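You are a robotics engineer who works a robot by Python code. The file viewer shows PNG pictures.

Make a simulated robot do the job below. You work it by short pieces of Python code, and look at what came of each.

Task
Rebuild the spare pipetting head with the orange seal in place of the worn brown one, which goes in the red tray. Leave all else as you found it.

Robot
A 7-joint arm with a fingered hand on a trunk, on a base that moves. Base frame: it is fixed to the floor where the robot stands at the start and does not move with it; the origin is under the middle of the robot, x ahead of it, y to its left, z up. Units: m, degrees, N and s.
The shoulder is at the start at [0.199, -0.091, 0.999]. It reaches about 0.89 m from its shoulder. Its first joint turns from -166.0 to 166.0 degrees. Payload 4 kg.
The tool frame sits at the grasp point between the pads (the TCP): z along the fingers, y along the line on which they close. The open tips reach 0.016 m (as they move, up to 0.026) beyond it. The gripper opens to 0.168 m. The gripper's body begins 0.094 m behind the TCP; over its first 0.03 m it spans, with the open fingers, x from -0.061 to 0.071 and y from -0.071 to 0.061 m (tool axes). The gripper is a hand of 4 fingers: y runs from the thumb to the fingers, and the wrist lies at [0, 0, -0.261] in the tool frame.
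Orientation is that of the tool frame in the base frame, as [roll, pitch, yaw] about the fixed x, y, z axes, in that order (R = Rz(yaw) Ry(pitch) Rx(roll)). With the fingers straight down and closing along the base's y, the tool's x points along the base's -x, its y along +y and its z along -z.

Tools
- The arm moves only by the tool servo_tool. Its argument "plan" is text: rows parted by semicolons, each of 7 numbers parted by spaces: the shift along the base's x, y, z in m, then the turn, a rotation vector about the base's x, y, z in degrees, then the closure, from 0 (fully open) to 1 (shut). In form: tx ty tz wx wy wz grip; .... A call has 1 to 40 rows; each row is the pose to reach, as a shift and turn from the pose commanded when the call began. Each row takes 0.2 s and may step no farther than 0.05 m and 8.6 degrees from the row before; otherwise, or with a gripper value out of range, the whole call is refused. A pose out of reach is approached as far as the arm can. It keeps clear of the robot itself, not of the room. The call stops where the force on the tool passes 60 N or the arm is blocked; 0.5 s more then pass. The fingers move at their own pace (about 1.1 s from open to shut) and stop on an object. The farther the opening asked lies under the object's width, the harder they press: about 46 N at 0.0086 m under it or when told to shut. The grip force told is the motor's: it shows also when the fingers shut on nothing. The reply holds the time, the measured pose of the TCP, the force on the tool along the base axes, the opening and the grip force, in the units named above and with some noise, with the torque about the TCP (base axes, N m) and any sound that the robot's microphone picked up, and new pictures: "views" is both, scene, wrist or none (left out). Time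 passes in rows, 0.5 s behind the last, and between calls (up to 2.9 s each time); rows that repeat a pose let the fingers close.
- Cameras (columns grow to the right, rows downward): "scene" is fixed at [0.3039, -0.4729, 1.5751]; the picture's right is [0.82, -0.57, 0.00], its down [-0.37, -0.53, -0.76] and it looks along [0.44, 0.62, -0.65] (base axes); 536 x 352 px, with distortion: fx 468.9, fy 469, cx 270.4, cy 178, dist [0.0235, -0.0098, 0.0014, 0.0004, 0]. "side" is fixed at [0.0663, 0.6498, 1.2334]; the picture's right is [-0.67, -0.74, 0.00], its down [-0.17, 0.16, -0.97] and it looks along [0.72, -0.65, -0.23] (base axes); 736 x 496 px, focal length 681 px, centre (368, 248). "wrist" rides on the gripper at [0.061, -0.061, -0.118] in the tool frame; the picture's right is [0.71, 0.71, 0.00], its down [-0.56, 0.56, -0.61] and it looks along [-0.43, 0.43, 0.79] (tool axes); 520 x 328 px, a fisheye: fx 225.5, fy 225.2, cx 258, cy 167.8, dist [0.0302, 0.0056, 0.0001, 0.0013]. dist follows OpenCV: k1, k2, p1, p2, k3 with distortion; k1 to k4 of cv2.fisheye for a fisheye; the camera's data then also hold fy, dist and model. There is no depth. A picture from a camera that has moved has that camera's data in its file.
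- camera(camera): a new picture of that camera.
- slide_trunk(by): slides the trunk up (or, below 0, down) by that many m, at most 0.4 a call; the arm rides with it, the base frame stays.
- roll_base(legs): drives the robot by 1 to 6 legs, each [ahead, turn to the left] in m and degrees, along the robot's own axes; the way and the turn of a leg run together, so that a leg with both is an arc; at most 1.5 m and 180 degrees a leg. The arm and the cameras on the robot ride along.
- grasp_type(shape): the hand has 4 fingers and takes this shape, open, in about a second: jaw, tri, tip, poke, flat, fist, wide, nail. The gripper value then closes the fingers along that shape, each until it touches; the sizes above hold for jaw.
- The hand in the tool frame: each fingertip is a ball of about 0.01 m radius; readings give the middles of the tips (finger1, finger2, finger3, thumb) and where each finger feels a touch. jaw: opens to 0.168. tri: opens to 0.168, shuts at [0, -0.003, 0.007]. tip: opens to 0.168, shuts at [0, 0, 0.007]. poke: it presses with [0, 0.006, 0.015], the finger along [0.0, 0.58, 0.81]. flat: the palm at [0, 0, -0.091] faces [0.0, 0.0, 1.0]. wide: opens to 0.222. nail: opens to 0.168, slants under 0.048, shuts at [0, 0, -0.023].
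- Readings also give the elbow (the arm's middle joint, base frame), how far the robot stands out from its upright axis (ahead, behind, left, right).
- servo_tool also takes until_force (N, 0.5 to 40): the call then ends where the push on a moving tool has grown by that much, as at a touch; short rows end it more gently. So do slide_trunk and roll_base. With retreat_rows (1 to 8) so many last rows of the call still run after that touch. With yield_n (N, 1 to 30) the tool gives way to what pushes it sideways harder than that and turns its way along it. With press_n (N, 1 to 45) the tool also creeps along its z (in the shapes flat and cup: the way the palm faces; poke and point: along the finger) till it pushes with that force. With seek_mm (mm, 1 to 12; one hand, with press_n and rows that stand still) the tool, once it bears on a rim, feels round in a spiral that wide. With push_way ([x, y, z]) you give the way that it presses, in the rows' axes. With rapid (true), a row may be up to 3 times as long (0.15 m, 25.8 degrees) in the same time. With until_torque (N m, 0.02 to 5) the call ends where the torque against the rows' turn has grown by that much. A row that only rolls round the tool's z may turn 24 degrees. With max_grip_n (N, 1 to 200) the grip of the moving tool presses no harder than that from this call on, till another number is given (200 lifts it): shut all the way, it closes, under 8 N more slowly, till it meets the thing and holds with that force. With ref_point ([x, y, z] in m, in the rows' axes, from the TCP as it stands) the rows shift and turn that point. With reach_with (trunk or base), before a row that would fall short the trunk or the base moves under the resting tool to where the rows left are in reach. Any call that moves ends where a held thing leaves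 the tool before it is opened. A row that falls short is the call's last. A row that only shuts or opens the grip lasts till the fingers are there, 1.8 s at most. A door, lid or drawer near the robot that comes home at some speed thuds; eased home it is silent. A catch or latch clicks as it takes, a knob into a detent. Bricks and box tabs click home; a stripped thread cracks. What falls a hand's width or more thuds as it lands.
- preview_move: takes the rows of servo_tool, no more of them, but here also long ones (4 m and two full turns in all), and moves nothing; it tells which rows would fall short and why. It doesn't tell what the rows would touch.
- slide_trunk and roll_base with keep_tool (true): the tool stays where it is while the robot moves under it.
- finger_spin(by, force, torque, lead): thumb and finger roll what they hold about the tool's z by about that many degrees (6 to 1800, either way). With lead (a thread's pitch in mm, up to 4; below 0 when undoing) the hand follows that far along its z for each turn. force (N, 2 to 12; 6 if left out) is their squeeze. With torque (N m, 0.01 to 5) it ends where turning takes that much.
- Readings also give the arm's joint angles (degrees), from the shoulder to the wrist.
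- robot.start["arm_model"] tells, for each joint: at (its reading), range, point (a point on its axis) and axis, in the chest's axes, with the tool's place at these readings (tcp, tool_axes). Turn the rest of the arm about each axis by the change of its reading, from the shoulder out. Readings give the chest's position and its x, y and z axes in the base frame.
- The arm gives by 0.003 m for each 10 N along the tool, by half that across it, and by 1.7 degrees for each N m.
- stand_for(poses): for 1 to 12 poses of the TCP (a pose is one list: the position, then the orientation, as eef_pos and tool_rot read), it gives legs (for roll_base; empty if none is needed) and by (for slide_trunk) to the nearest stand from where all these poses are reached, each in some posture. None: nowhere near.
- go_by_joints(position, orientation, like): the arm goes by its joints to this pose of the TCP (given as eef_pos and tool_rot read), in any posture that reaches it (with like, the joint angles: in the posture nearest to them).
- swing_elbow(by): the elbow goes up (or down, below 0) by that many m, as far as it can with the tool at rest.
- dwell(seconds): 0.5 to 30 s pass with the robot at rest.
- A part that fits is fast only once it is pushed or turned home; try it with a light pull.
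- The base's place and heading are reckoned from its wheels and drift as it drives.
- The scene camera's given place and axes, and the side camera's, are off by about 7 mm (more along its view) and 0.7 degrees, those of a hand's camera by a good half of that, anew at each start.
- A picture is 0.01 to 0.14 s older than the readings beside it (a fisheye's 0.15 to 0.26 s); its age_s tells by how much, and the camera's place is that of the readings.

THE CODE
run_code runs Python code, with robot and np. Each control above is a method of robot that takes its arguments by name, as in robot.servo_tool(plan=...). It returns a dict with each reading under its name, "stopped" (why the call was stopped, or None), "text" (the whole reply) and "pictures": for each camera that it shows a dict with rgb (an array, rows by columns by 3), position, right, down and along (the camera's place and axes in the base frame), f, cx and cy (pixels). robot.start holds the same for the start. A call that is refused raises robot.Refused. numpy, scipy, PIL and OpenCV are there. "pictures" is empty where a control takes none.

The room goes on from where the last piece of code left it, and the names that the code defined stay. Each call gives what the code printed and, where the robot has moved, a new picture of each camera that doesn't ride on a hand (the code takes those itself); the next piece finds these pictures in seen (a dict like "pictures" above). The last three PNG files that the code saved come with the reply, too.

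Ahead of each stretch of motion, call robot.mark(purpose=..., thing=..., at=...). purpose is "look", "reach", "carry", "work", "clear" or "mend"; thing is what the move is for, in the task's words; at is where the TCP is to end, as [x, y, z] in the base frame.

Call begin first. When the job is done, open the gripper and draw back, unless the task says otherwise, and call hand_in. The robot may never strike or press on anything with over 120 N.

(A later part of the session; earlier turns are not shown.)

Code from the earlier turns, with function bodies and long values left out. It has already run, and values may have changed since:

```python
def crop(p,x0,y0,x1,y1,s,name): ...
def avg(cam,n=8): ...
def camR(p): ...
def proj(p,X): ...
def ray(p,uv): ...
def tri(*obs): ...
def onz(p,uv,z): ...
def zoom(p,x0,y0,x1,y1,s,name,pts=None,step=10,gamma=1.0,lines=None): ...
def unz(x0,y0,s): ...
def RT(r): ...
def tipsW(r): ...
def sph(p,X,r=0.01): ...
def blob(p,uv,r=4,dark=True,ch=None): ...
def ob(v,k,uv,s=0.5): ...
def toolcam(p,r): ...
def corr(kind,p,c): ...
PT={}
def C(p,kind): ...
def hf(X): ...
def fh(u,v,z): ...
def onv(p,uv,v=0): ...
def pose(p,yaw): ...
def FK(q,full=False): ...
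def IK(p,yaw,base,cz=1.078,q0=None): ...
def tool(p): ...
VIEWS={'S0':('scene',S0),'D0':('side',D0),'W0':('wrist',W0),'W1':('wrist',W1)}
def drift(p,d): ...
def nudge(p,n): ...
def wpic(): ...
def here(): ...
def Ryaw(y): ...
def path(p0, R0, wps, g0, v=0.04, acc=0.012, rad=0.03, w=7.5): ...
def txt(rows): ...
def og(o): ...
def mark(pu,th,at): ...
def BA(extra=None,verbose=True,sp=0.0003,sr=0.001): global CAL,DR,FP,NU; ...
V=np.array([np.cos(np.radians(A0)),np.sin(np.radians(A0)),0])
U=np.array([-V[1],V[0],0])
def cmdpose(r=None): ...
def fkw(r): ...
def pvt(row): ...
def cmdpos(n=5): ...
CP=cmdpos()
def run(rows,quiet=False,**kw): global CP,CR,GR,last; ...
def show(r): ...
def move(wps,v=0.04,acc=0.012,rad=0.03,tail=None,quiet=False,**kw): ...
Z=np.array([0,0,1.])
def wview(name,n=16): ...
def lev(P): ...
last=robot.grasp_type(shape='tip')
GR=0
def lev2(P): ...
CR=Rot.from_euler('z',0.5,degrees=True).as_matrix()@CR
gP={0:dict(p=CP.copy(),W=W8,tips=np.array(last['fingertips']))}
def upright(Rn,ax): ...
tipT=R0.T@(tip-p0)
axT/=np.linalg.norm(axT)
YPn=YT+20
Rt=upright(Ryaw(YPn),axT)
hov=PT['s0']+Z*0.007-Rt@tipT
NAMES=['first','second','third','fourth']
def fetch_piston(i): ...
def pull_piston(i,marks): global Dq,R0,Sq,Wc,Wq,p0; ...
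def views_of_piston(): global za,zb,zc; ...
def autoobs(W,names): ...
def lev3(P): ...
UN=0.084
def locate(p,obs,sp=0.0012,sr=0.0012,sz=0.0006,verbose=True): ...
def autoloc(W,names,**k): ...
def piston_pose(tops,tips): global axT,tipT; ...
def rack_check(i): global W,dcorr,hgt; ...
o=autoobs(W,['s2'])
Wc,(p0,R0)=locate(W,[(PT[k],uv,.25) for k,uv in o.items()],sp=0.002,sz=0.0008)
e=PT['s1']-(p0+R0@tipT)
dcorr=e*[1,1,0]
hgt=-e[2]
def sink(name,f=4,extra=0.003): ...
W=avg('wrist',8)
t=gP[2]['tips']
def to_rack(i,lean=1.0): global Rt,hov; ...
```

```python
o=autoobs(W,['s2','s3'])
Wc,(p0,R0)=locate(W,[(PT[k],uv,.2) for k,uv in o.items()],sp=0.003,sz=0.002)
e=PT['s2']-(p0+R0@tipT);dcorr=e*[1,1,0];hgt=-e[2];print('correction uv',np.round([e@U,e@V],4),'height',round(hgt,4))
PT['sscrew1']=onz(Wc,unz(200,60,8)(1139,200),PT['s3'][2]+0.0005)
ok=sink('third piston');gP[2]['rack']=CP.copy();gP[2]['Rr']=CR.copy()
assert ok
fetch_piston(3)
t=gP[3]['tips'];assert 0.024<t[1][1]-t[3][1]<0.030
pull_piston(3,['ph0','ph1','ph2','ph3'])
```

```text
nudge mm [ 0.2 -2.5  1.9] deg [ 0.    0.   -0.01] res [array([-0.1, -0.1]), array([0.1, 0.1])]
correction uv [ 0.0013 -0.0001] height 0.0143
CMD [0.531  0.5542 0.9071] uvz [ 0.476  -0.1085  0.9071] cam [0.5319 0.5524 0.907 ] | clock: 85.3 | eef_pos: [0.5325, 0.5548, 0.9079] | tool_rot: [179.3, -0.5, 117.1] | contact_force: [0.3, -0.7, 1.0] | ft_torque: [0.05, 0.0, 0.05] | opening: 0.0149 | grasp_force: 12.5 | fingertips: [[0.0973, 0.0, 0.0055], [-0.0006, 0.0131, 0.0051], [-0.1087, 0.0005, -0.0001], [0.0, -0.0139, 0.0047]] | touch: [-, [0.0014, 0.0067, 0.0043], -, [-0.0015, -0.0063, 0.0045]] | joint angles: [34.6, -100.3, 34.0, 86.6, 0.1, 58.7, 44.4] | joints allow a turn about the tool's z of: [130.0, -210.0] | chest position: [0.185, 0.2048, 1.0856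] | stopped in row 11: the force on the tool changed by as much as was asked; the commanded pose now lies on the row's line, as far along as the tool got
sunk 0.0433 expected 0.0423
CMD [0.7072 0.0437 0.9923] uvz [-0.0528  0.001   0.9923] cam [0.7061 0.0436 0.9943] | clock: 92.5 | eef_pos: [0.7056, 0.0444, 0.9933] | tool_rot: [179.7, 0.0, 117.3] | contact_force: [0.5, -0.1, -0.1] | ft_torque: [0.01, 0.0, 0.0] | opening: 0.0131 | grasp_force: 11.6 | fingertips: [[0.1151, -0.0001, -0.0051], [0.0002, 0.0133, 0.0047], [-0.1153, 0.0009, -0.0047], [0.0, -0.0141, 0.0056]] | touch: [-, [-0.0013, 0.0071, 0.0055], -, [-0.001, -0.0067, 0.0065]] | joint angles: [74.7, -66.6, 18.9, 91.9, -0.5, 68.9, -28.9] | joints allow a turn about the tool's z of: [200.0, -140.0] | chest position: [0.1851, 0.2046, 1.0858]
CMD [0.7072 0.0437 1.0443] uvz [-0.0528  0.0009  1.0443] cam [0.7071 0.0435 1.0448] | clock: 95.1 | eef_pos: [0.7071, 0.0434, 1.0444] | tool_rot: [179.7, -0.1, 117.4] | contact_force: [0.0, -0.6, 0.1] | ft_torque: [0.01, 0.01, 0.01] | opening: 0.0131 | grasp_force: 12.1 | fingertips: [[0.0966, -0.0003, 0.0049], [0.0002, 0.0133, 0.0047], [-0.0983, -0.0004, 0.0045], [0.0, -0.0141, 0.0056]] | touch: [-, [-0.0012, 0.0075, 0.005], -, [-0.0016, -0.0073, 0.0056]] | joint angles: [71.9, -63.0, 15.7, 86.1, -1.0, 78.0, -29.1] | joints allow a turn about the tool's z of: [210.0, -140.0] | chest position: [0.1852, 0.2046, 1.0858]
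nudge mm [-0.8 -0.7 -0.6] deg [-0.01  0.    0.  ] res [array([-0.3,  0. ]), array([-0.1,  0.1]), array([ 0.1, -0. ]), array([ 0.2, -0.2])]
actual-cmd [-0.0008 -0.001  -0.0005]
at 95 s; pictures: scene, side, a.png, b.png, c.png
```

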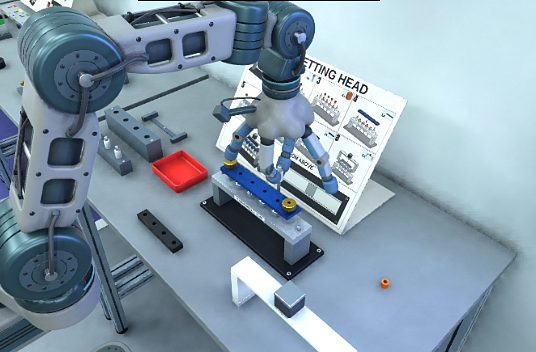

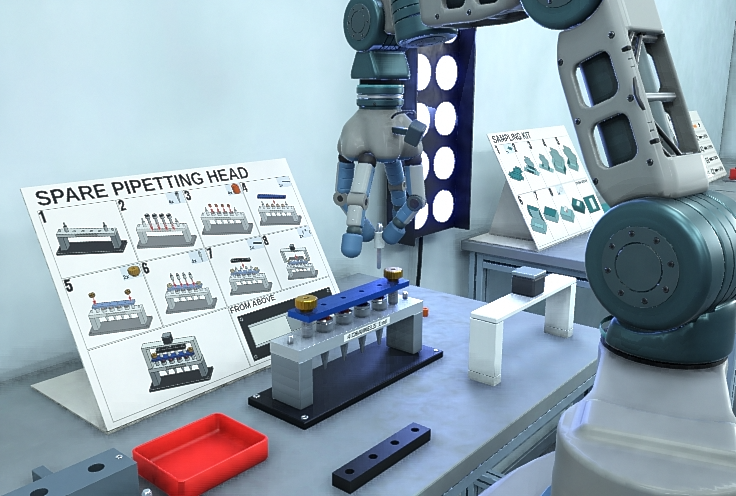

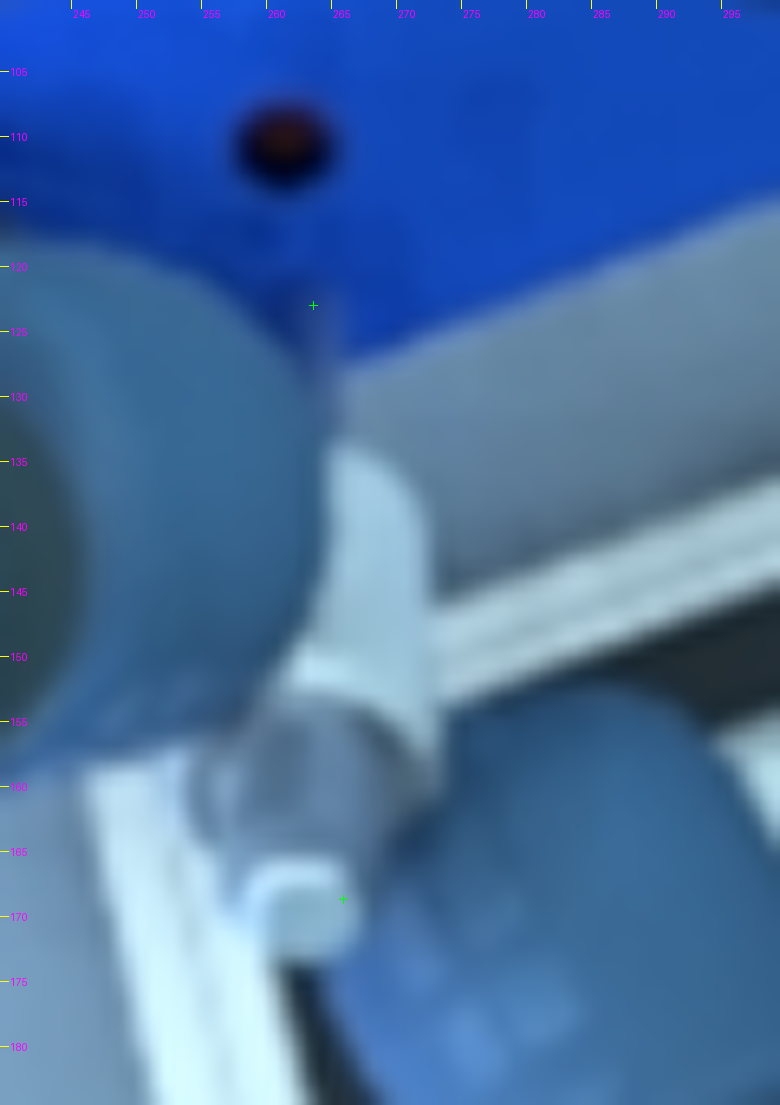

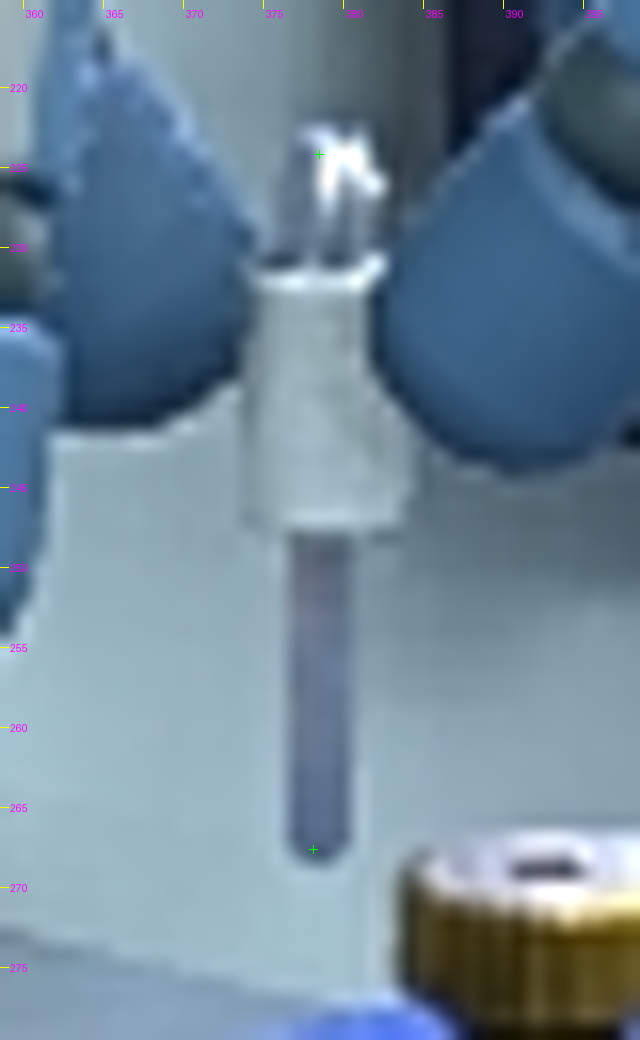

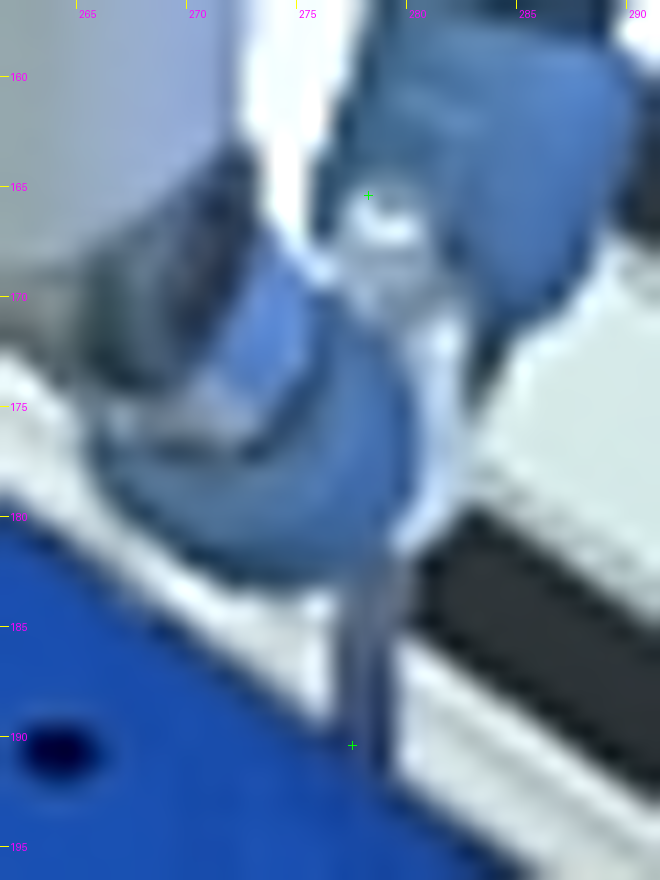

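```python
piston_pose([(302,912),(328,140),(384,205)],[(300,305),(319,858),(362,765)])
def rack_check(i):
    global W,dcorr,hgt
    W=wview('Wr%d'%i)
    ks=['s%d'%j for j in range(i,min(i+2,4))]+(['sscrew1'] if i==3 else [])
    o=autoobs(W,ks)
    Wc,(p0,R0)=locate(W,[(PT[k],uv,.2 if 'screw' not in k else .5) for k,uv in o.items()],sp=0.003,sz=0.002)
    e=PT['s%d'%i]-(p0+R0@tipT);dcorr=e*[1,1,0];hgt=-e[2];print('correction uv',np.round([e@U,e@V],4),'height',round(hgt,4))
    zoom(W,200,60,360,190,8,'a.png',pts=list(o.values())+list(proj(Wc,[p0+R0@tipT,p0+R0@(tipT-axT*0.061)])))
to_rack(3)
```

```text
topT [-0.0017  0.0003 -0.0085] [array([0.4, 0.5]), array([0.4, 0.3]), array([-0. , -0.2])] tipT [-0.0011  0.0008  0.0526] [array([-0.1,  0. ]), array([0.1, 0.1]), array([ 0. , -0.1])] lean [0.6 0.4]
CMD [0.5248 0.6043 0.9509] uvz [ 0.5265 -0.1082  0.9509] cam [0.5238 0.6033 0.9514] | clock: 100.0 | eef_pos: [0.5255, 0.6047, 0.9512] | tool_rot: [180.0, 0.5, 117.3] | contact_force: [-0.1, 0.4, 0.8] | ft_torque: [0.0, 0.04, -0.02] | opening: 0.014 | grasp_force: 12.0 | fingertips: [[0.0966, -0.0003, 0.0049], [0.0, 0.014, 0.0058], [-0.0971, 0.0, 0.0042], [0.0006, -0.0132, 0.0049]] | touch: [-, [-0.0007, 0.007, 0.0051], -, [-0.0008, -0.0067, 0.0054]] | joint angles: [21.7, -90.7, 33.5, 76.5, 1.0, 70.4, 47.1] | joints allow a turn about the tool's z of: [120.0, -220.0] | chest position: [0.1855, 0.2042, 1.0787]
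nudge mm [-0.7 -0.4  0.3] deg [ 0.  0. -0.] res [array([-0.1, -0.1]), array([0.4, 0.5])]
correction uv [-0.0009 -0.0004] height 0.0135
at 100 s; pictures: scene, side, a.png
```

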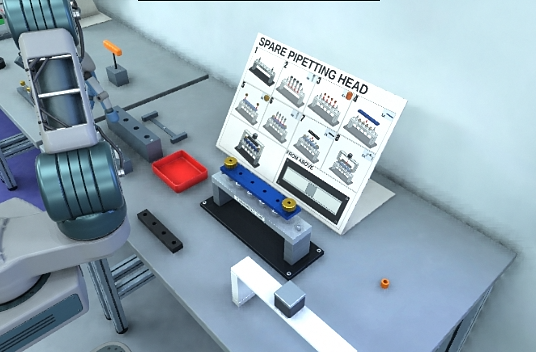

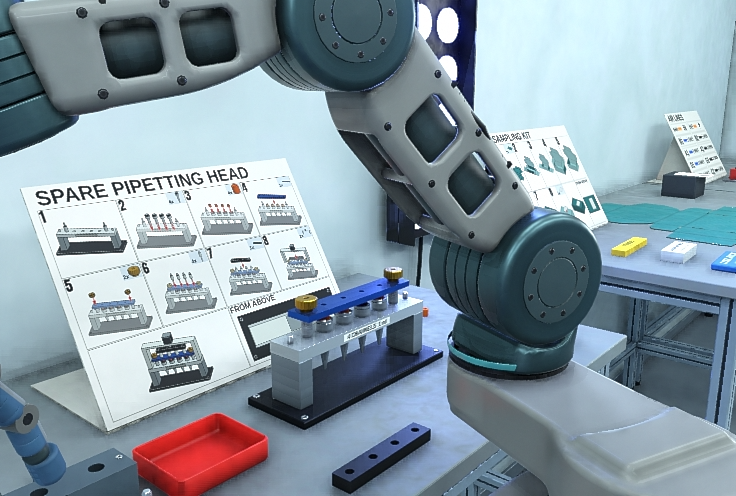

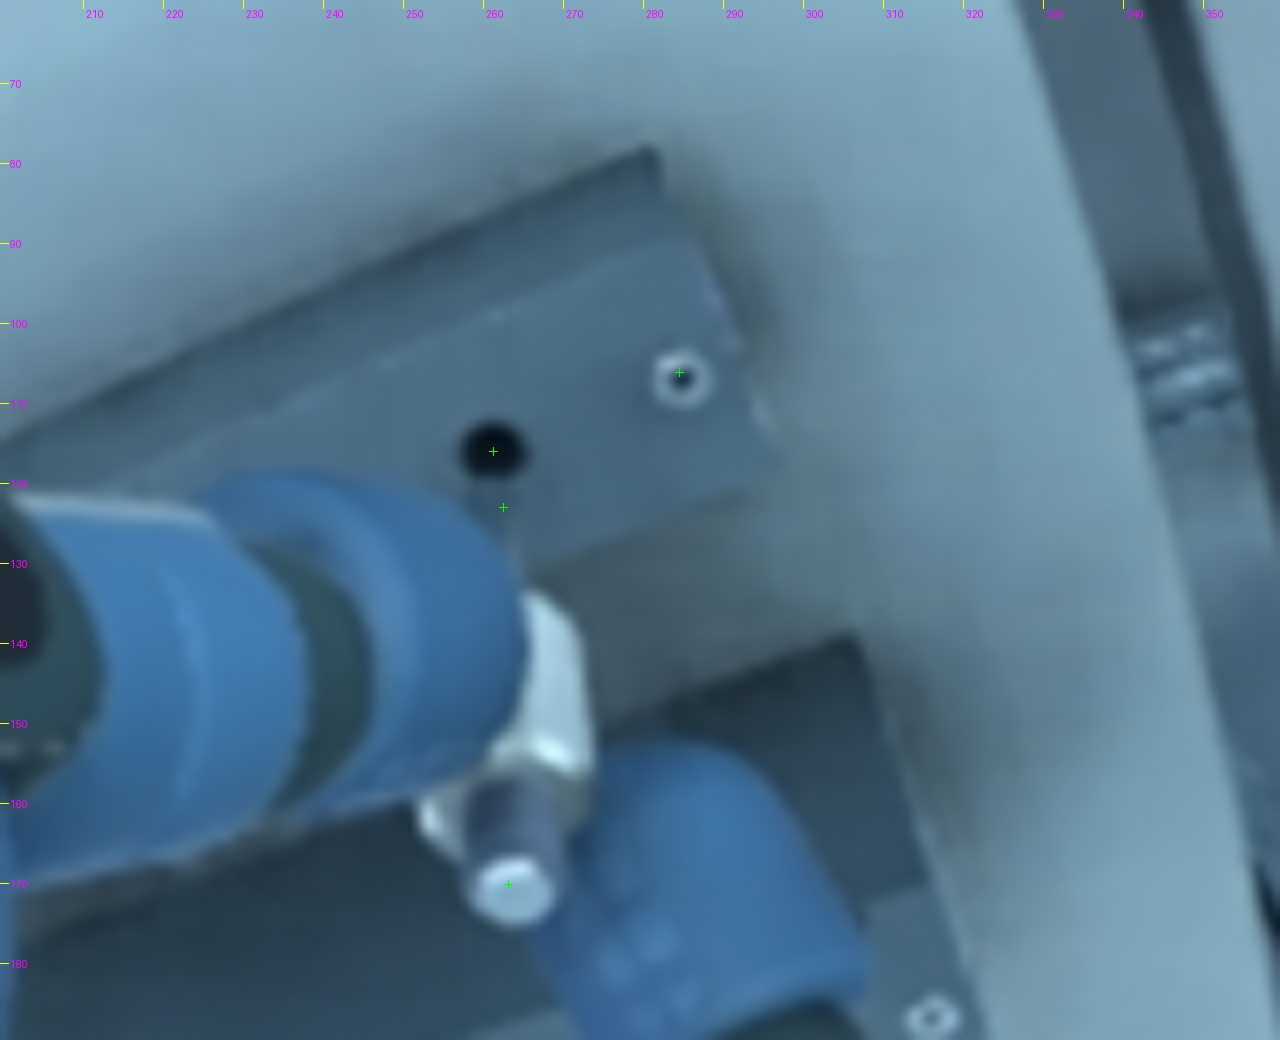

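```python
dcorr=-0.0011*U-0.0004*V;hgt=0.0145
ok=sink('fourth piston');gP[3]['rack']=CP.copy();gP[3]['Rr']=CR.copy()
assert ok
Wrest=wview('Wrest',8)
c0=CP.copy();mark('clear','fourth piston',c0+Z*0.04)
run([[0,0,0,0,0,0,og(0.03)]],quiet=True)
OFF=0.0006*U+0.0012*V+0.0005*Z
tgt=fh(UN,0,0.9865)+OFF
mark('reach','left brass nut',tgt)
move([(c0+Z*0.055,None,None,0.03),(fh(0.27,-0.04,1.035),YPn,og(0.042)),(tgt+Z*0.04,),(tgt,None,None,0.016)],rad=0.028)
WN=wview('WN0');DN=avg('side',4)
Wc,(p0,R0)=autoloc(WN,['nutL','ph0','screwFL']);print('actual',hf(p0))
zoom(WN,130,20,400,260,5,'a.png',step=20,pts=proj(Wc,[PT['nutL'],PT['ph0'],p0+R0@[0,0,p0[2]-0.9848]]));zoom(DN,240,230,400,350,8,'b.png',gamma=0.7)
zoom(VIEWS['Wr2'][1],0,0,520,328,2.7,'c.png',step=20)
```

```text
CMD [0.5246 0.6032 0.9082] uvz [ 0.5254 -0.1086  0.9082] cam [0.5242 0.6035 0.9088] | clock: 102.9 | eef_pos: [0.5249, 0.6051, 0.9095] | tool_rot: [180.0, 0.5, 117.3] | contact_force: [0.2, 0.3, 2.4] | ft_torque: [-0.02, -0.01, -0.03] | opening: 0.0134 | grasp_force: 11.9 | fingertips: [[0.0966, -0.0003, 0.0049], [-0.0003, 0.0127, 0.0049], [-0.0971, 0.0, 0.0042], [-0.0006, -0.0143, 0.0045]] | touch: [-, [-0.0016, 0.0071, 0.0051], -, [-0.0017, -0.0071, 0.0045]] | joint angles: [22.9, -91.9, 37.0, 79.8, 0.8, 63.6, 47.2] | joints allow a turn about the tool's z of: [120.0, -220.0] | chest position: [0.1855, 0.2043, 1.0789] | stopped in row 11: the force on the tool changed by as much as was asked; the commanded pose now lies on the row's line, as far along as the tool got
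sunk 0.0427 expected 0.0425
CMD [0.6898 0.18   0.987 ] uvz [0.0846 0.0012 0.987 ] cam [0.69   0.1803 0.9875] | clock: 108.5 | eef_pos: [0.6901, 0.1812, 0.9864] | tool_rot: [179.8, 0.0, 117.3] | contact_force: [0.3, -0.8, 0.4] | ft_torque: [0.02, -0.02, 0.01] | opening: 0.0418 | grasp_force: 0.0 | fingertips: [[0.1235, -0.0003, -0.0125], [-0.0002, 0.0309, 0.0071], [-0.1234, -0.0002, -0.0124], [-0.0002, -0.0306, 0.006]] | joint angles: [65.7, -77.0, 14.1, 98.4, 0.0, 67.3, -10.0] | joints allow a turn about the tool's z of: [180.0, -160.0] | chest position: [0.1856, 0.2042, 1.0792]
nudge mm [-0.4 -0.3 -0.1] deg [ 0.03 -0.02 -0.03] res [array([0.1, 0.1]), array([-0.4, -0.4]), array([0.4, 0.3])]
actual [0.0848 0.0009 0.9869]
at 109 s; pictures: scene, side, a.png, b.png, c.png
```

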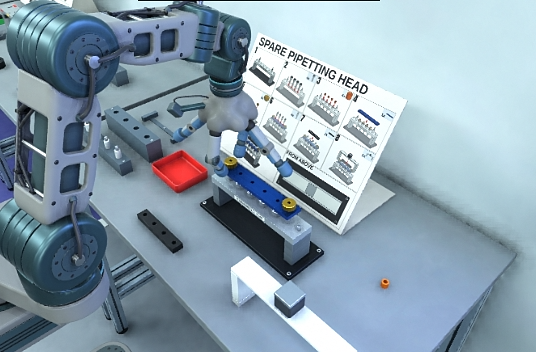

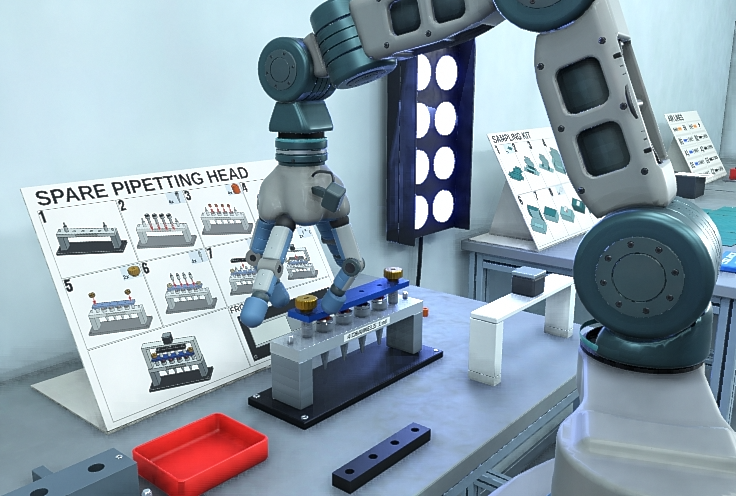

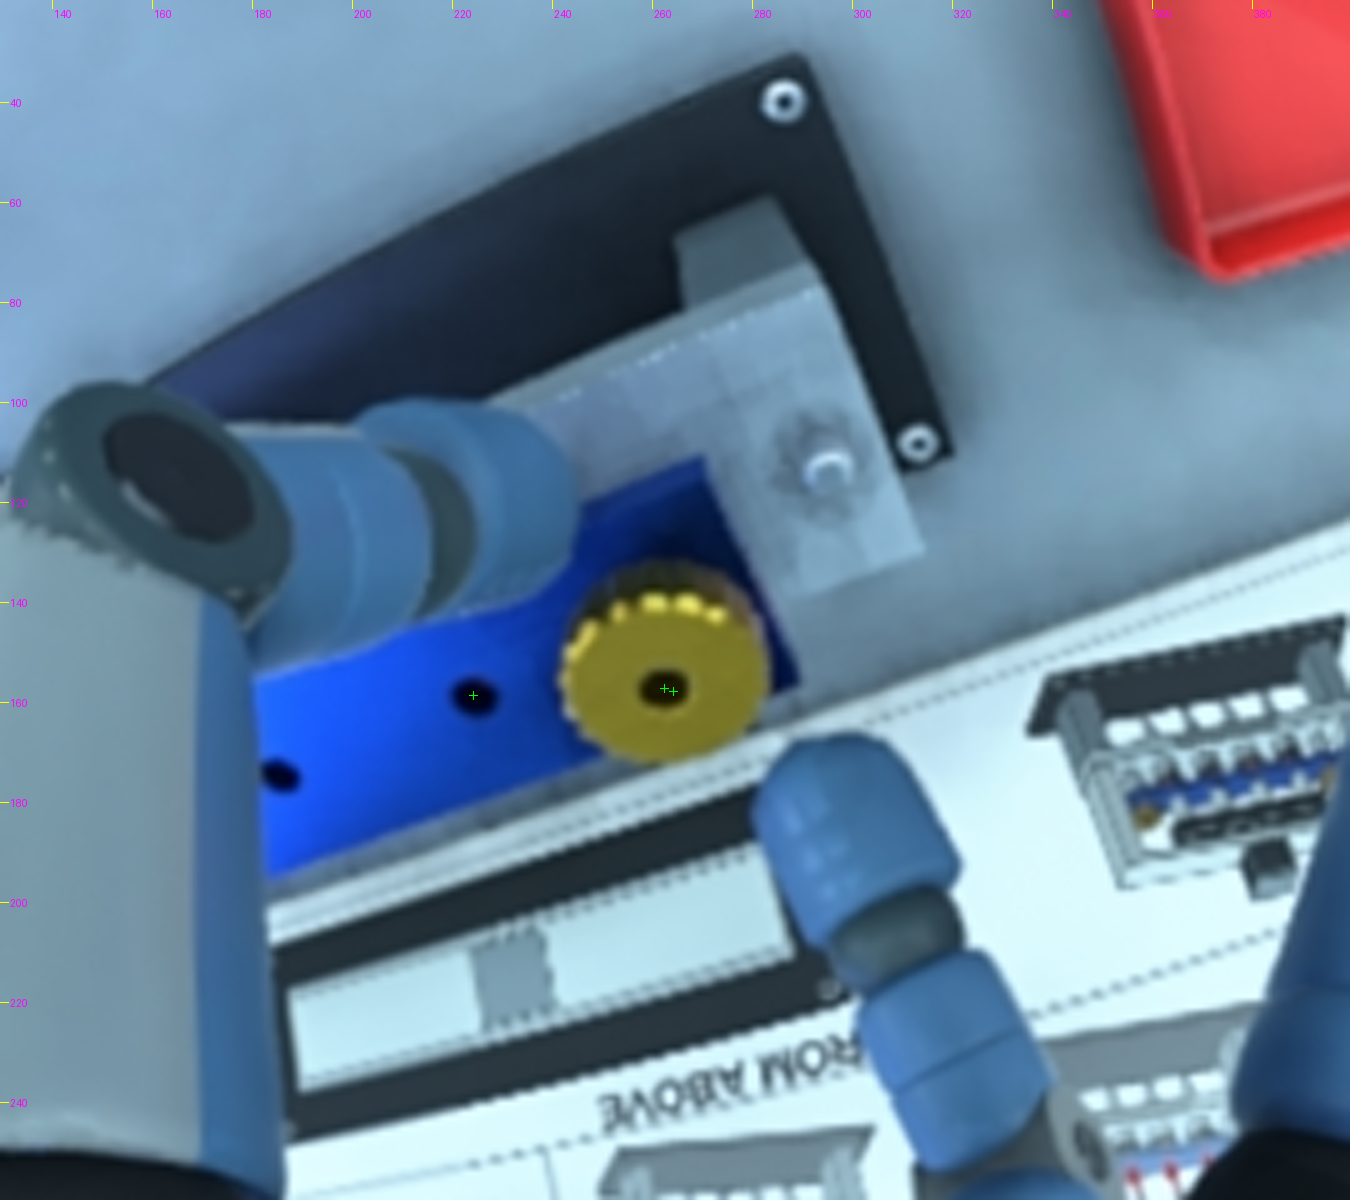

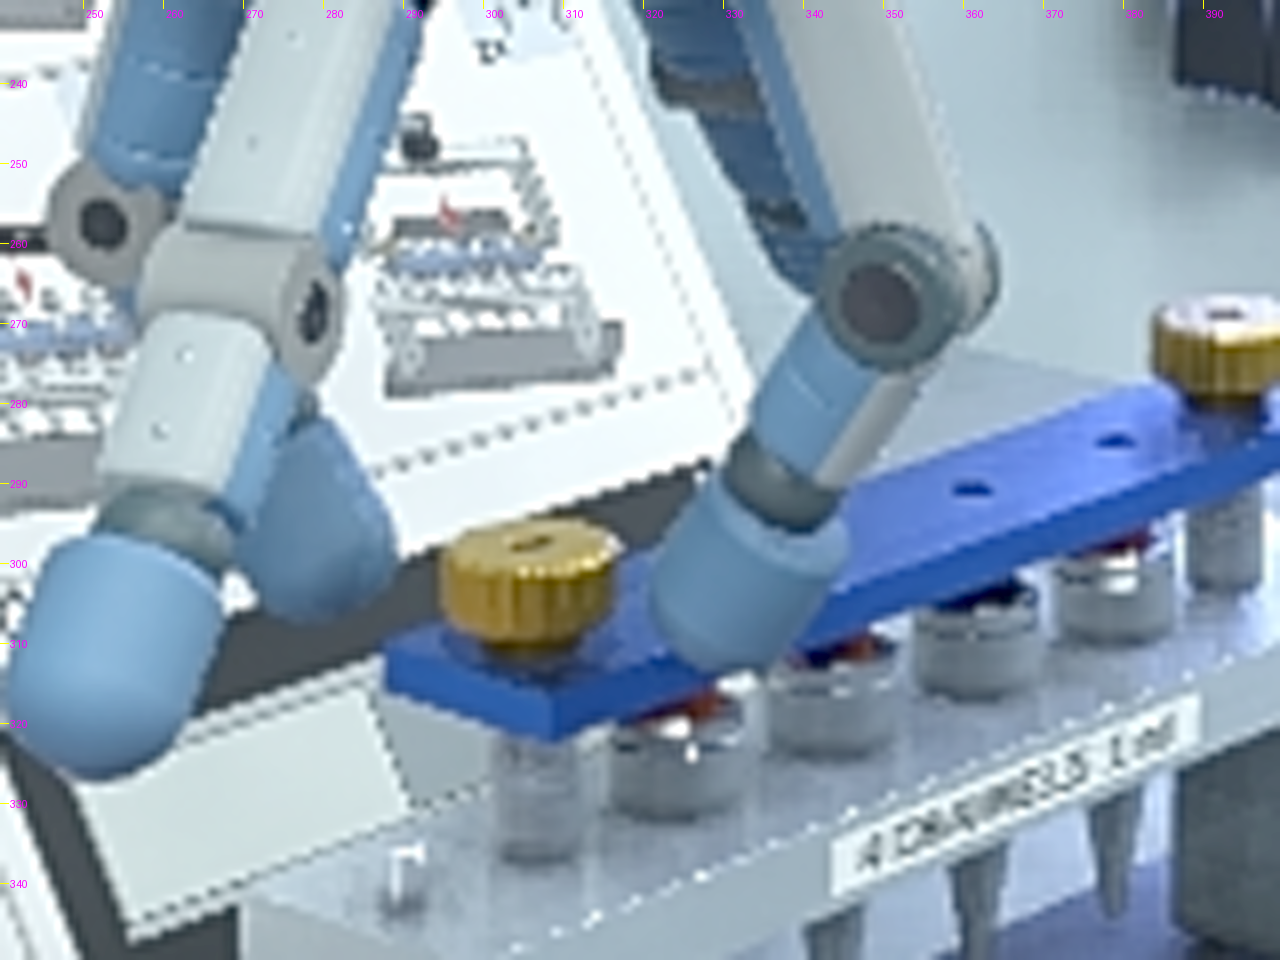

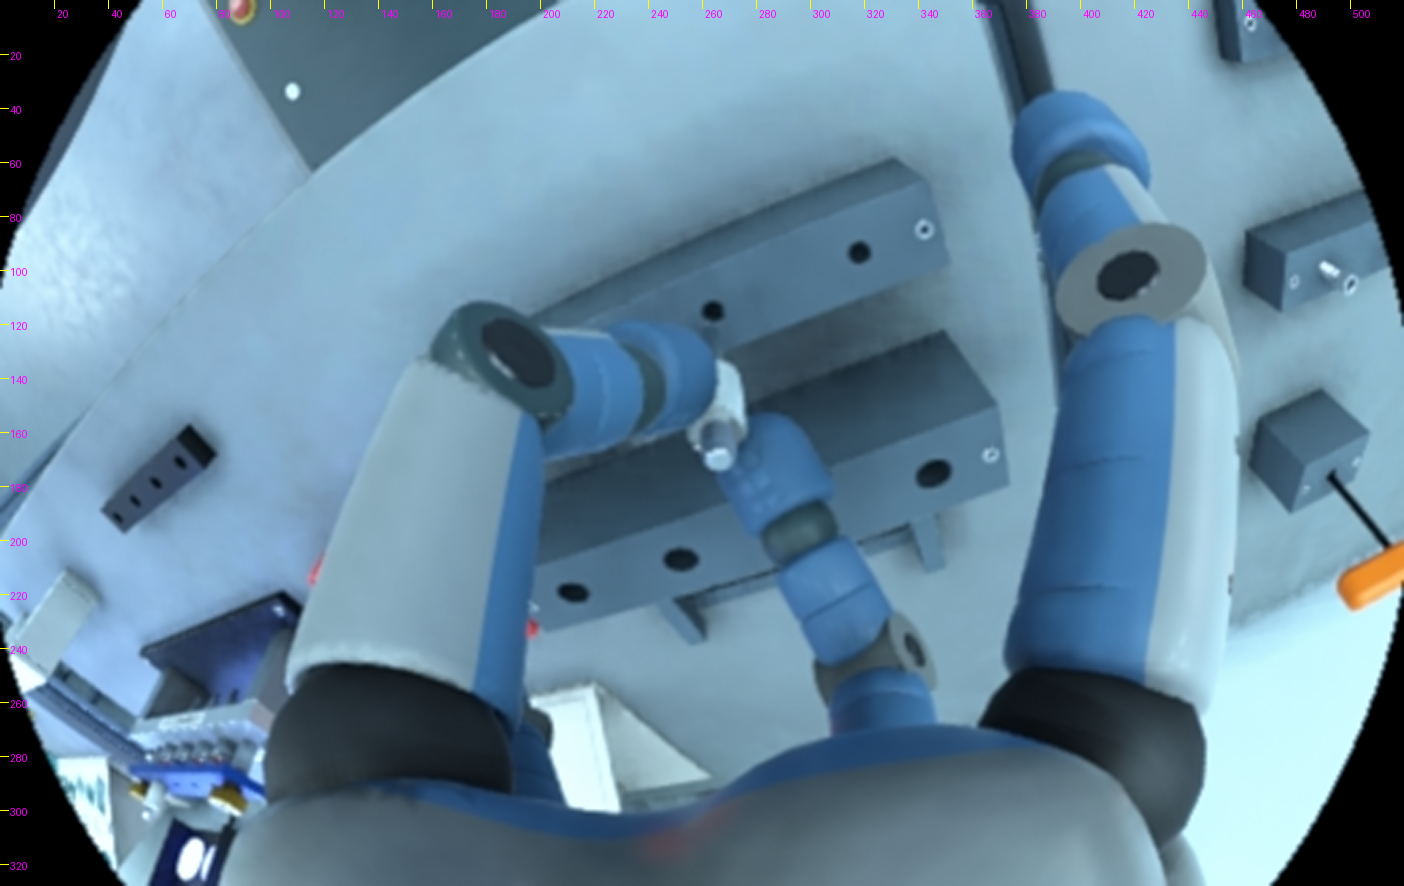

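```python
def spin(by,lead,force=8,**k):
    global last,CP,GR,CR
    last=robot.finger_spin(by=by,lead=lead,force=force,**k)
    GR=og(last['opening']);CP=cmdpos();show(last);return last
gN={'L':dict(p0=CP.copy())}
mark('work','left brass nut',CP+Z*0.008)
spin(-720,-1.0)
W=wview('WN1',8);D=avg('side',4)
zoom(W,180,80,340,230,7,'a.png',step=20);zoom(D,240,230,400,350,8,'b.png',gamma=0.7)
```

```text
CMD [0.6884 0.18   0.989 ] uvz [ 0.0848 -0.0002  0.989 ] cam [0.6878 0.1794 0.9894] | clock: 170.3 | eef_pos: [0.6891, 0.1812, 0.989] | tool_rot: [179.7, -0.4, 117.7] | contact_force: [-0.5, -0.5, -0.7] | mean force: [0.0, -0.14, -0.27] | ft_torque: [0.0, 0.02, 0.01] | opening: 0.0284 | grasp_force: 0.0 | fingertips: [[0.1238, -0.0008, -0.012], [-0.0002, 0.0239, 0.0063], [-0.1233, 0.0001, -0.0121], [0.0002, -0.0234, 0.0072]] | joint angles: [32.9, -34.6, -2.5, 118.4, -0.8, 63.9, -19.2] | chest position: [0.1856, 0.2042, 1.0792] | fingers rolled: -720.0 | strokes: 6
at 170 s; pictures: scene, side, a.png, b.png
```

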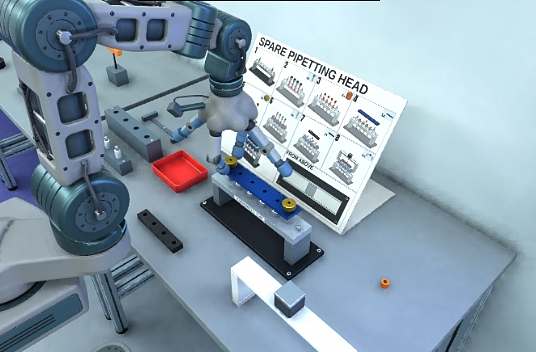

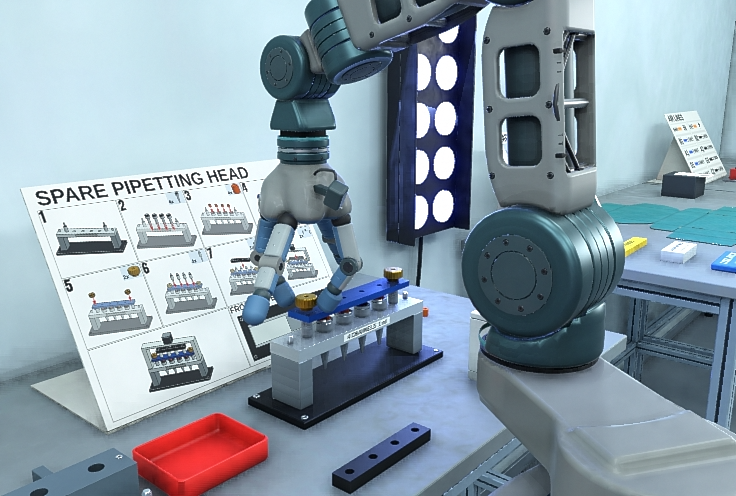

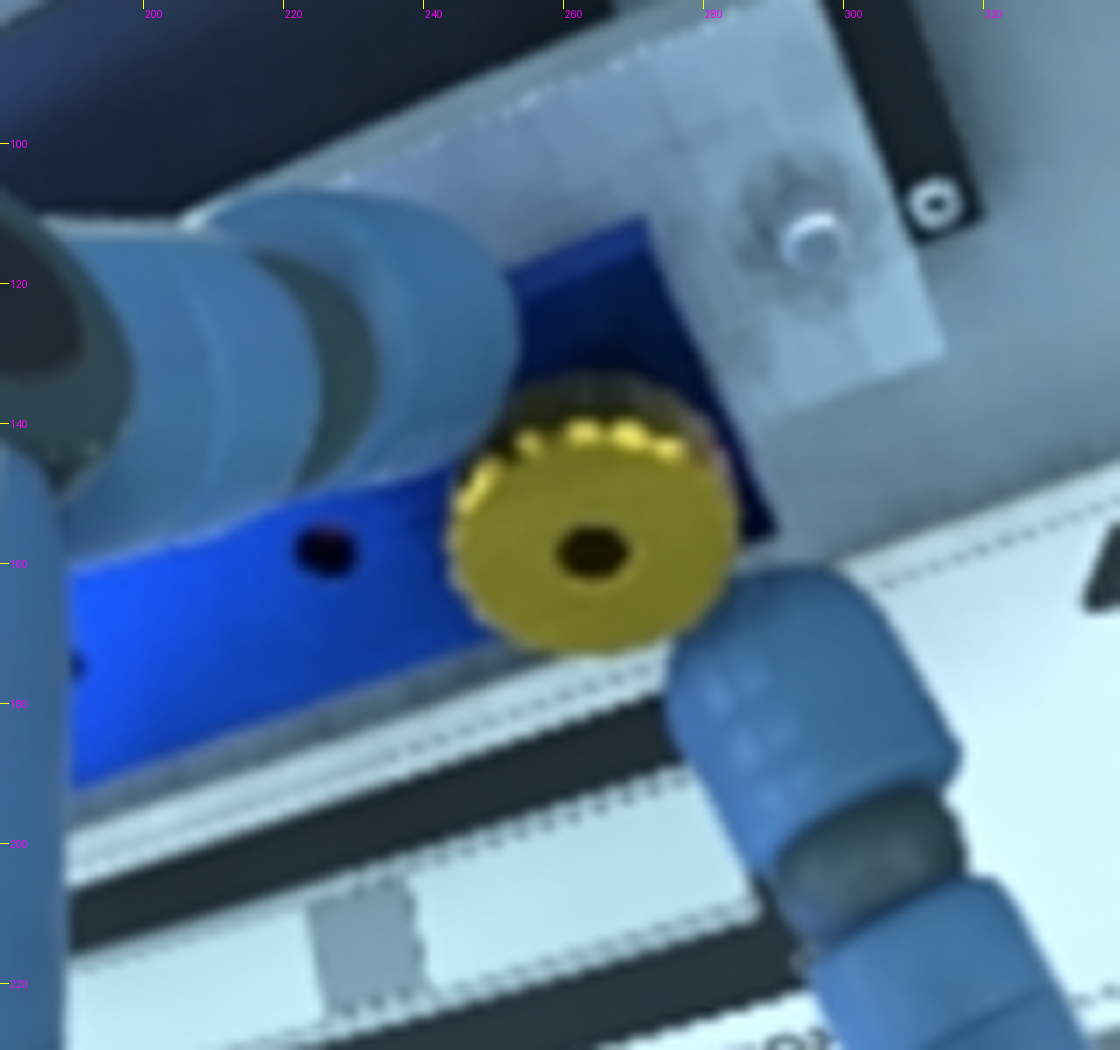

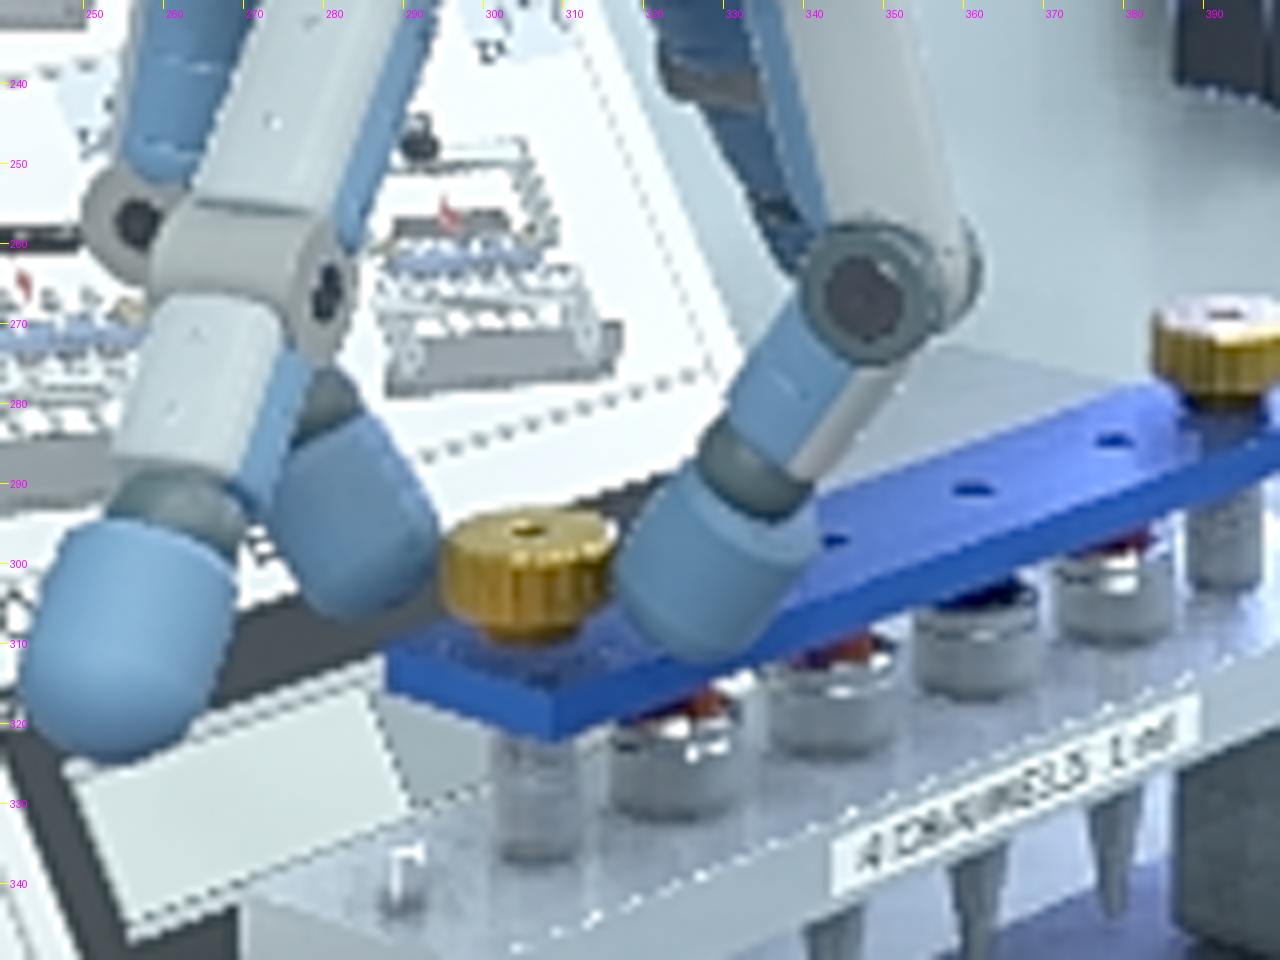

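```python
spin(-1800,-1.0)
W=wview('WN2',8);D=avg('side',4)
zoom(W,180,80,340,230,7,'a.png',step=20);zoom(D,240,230,400,350,8,'b.png',gamma=0.7)
```

```text
CMD [0.6894 0.1792 0.996 ] uvz [0.0838 0.0006 0.996 ] cam [0.6907 0.178  0.9954] | clock: 231.7 | eef_pos: [0.6903, 0.1792, 0.9958] | tool_rot: [179.8, 0.3, -102.2] | contact_force: [0.3, 0.4, -0.2] | ft_torque: [-0.03, 0.01, 0.03] | opening: 0.0216 | grasp_force: 8.0 | fingertips: [[0.1014, 0.0007, 0.0042], [-0.0004, 0.0199, 0.0062], [-0.098, -0.0008, 0.0042], [0.0011, -0.0185, 0.0055]] | touch: [-, [0.0015, 0.0124, 0.0057], -, [-0.001, -0.0119, 0.006]] | joint angles: [40.3, -44.8, 0.3, 113.9, -1.1, 65.8, -156.2] | chest position: [0.1856, 0.2042, 1.0792] | fingers rolled: -860.0 | strokes: 6 | stopped: it has come off its thread and is still held
at 232 s; pictures: scene, side, a.png, b.png
```

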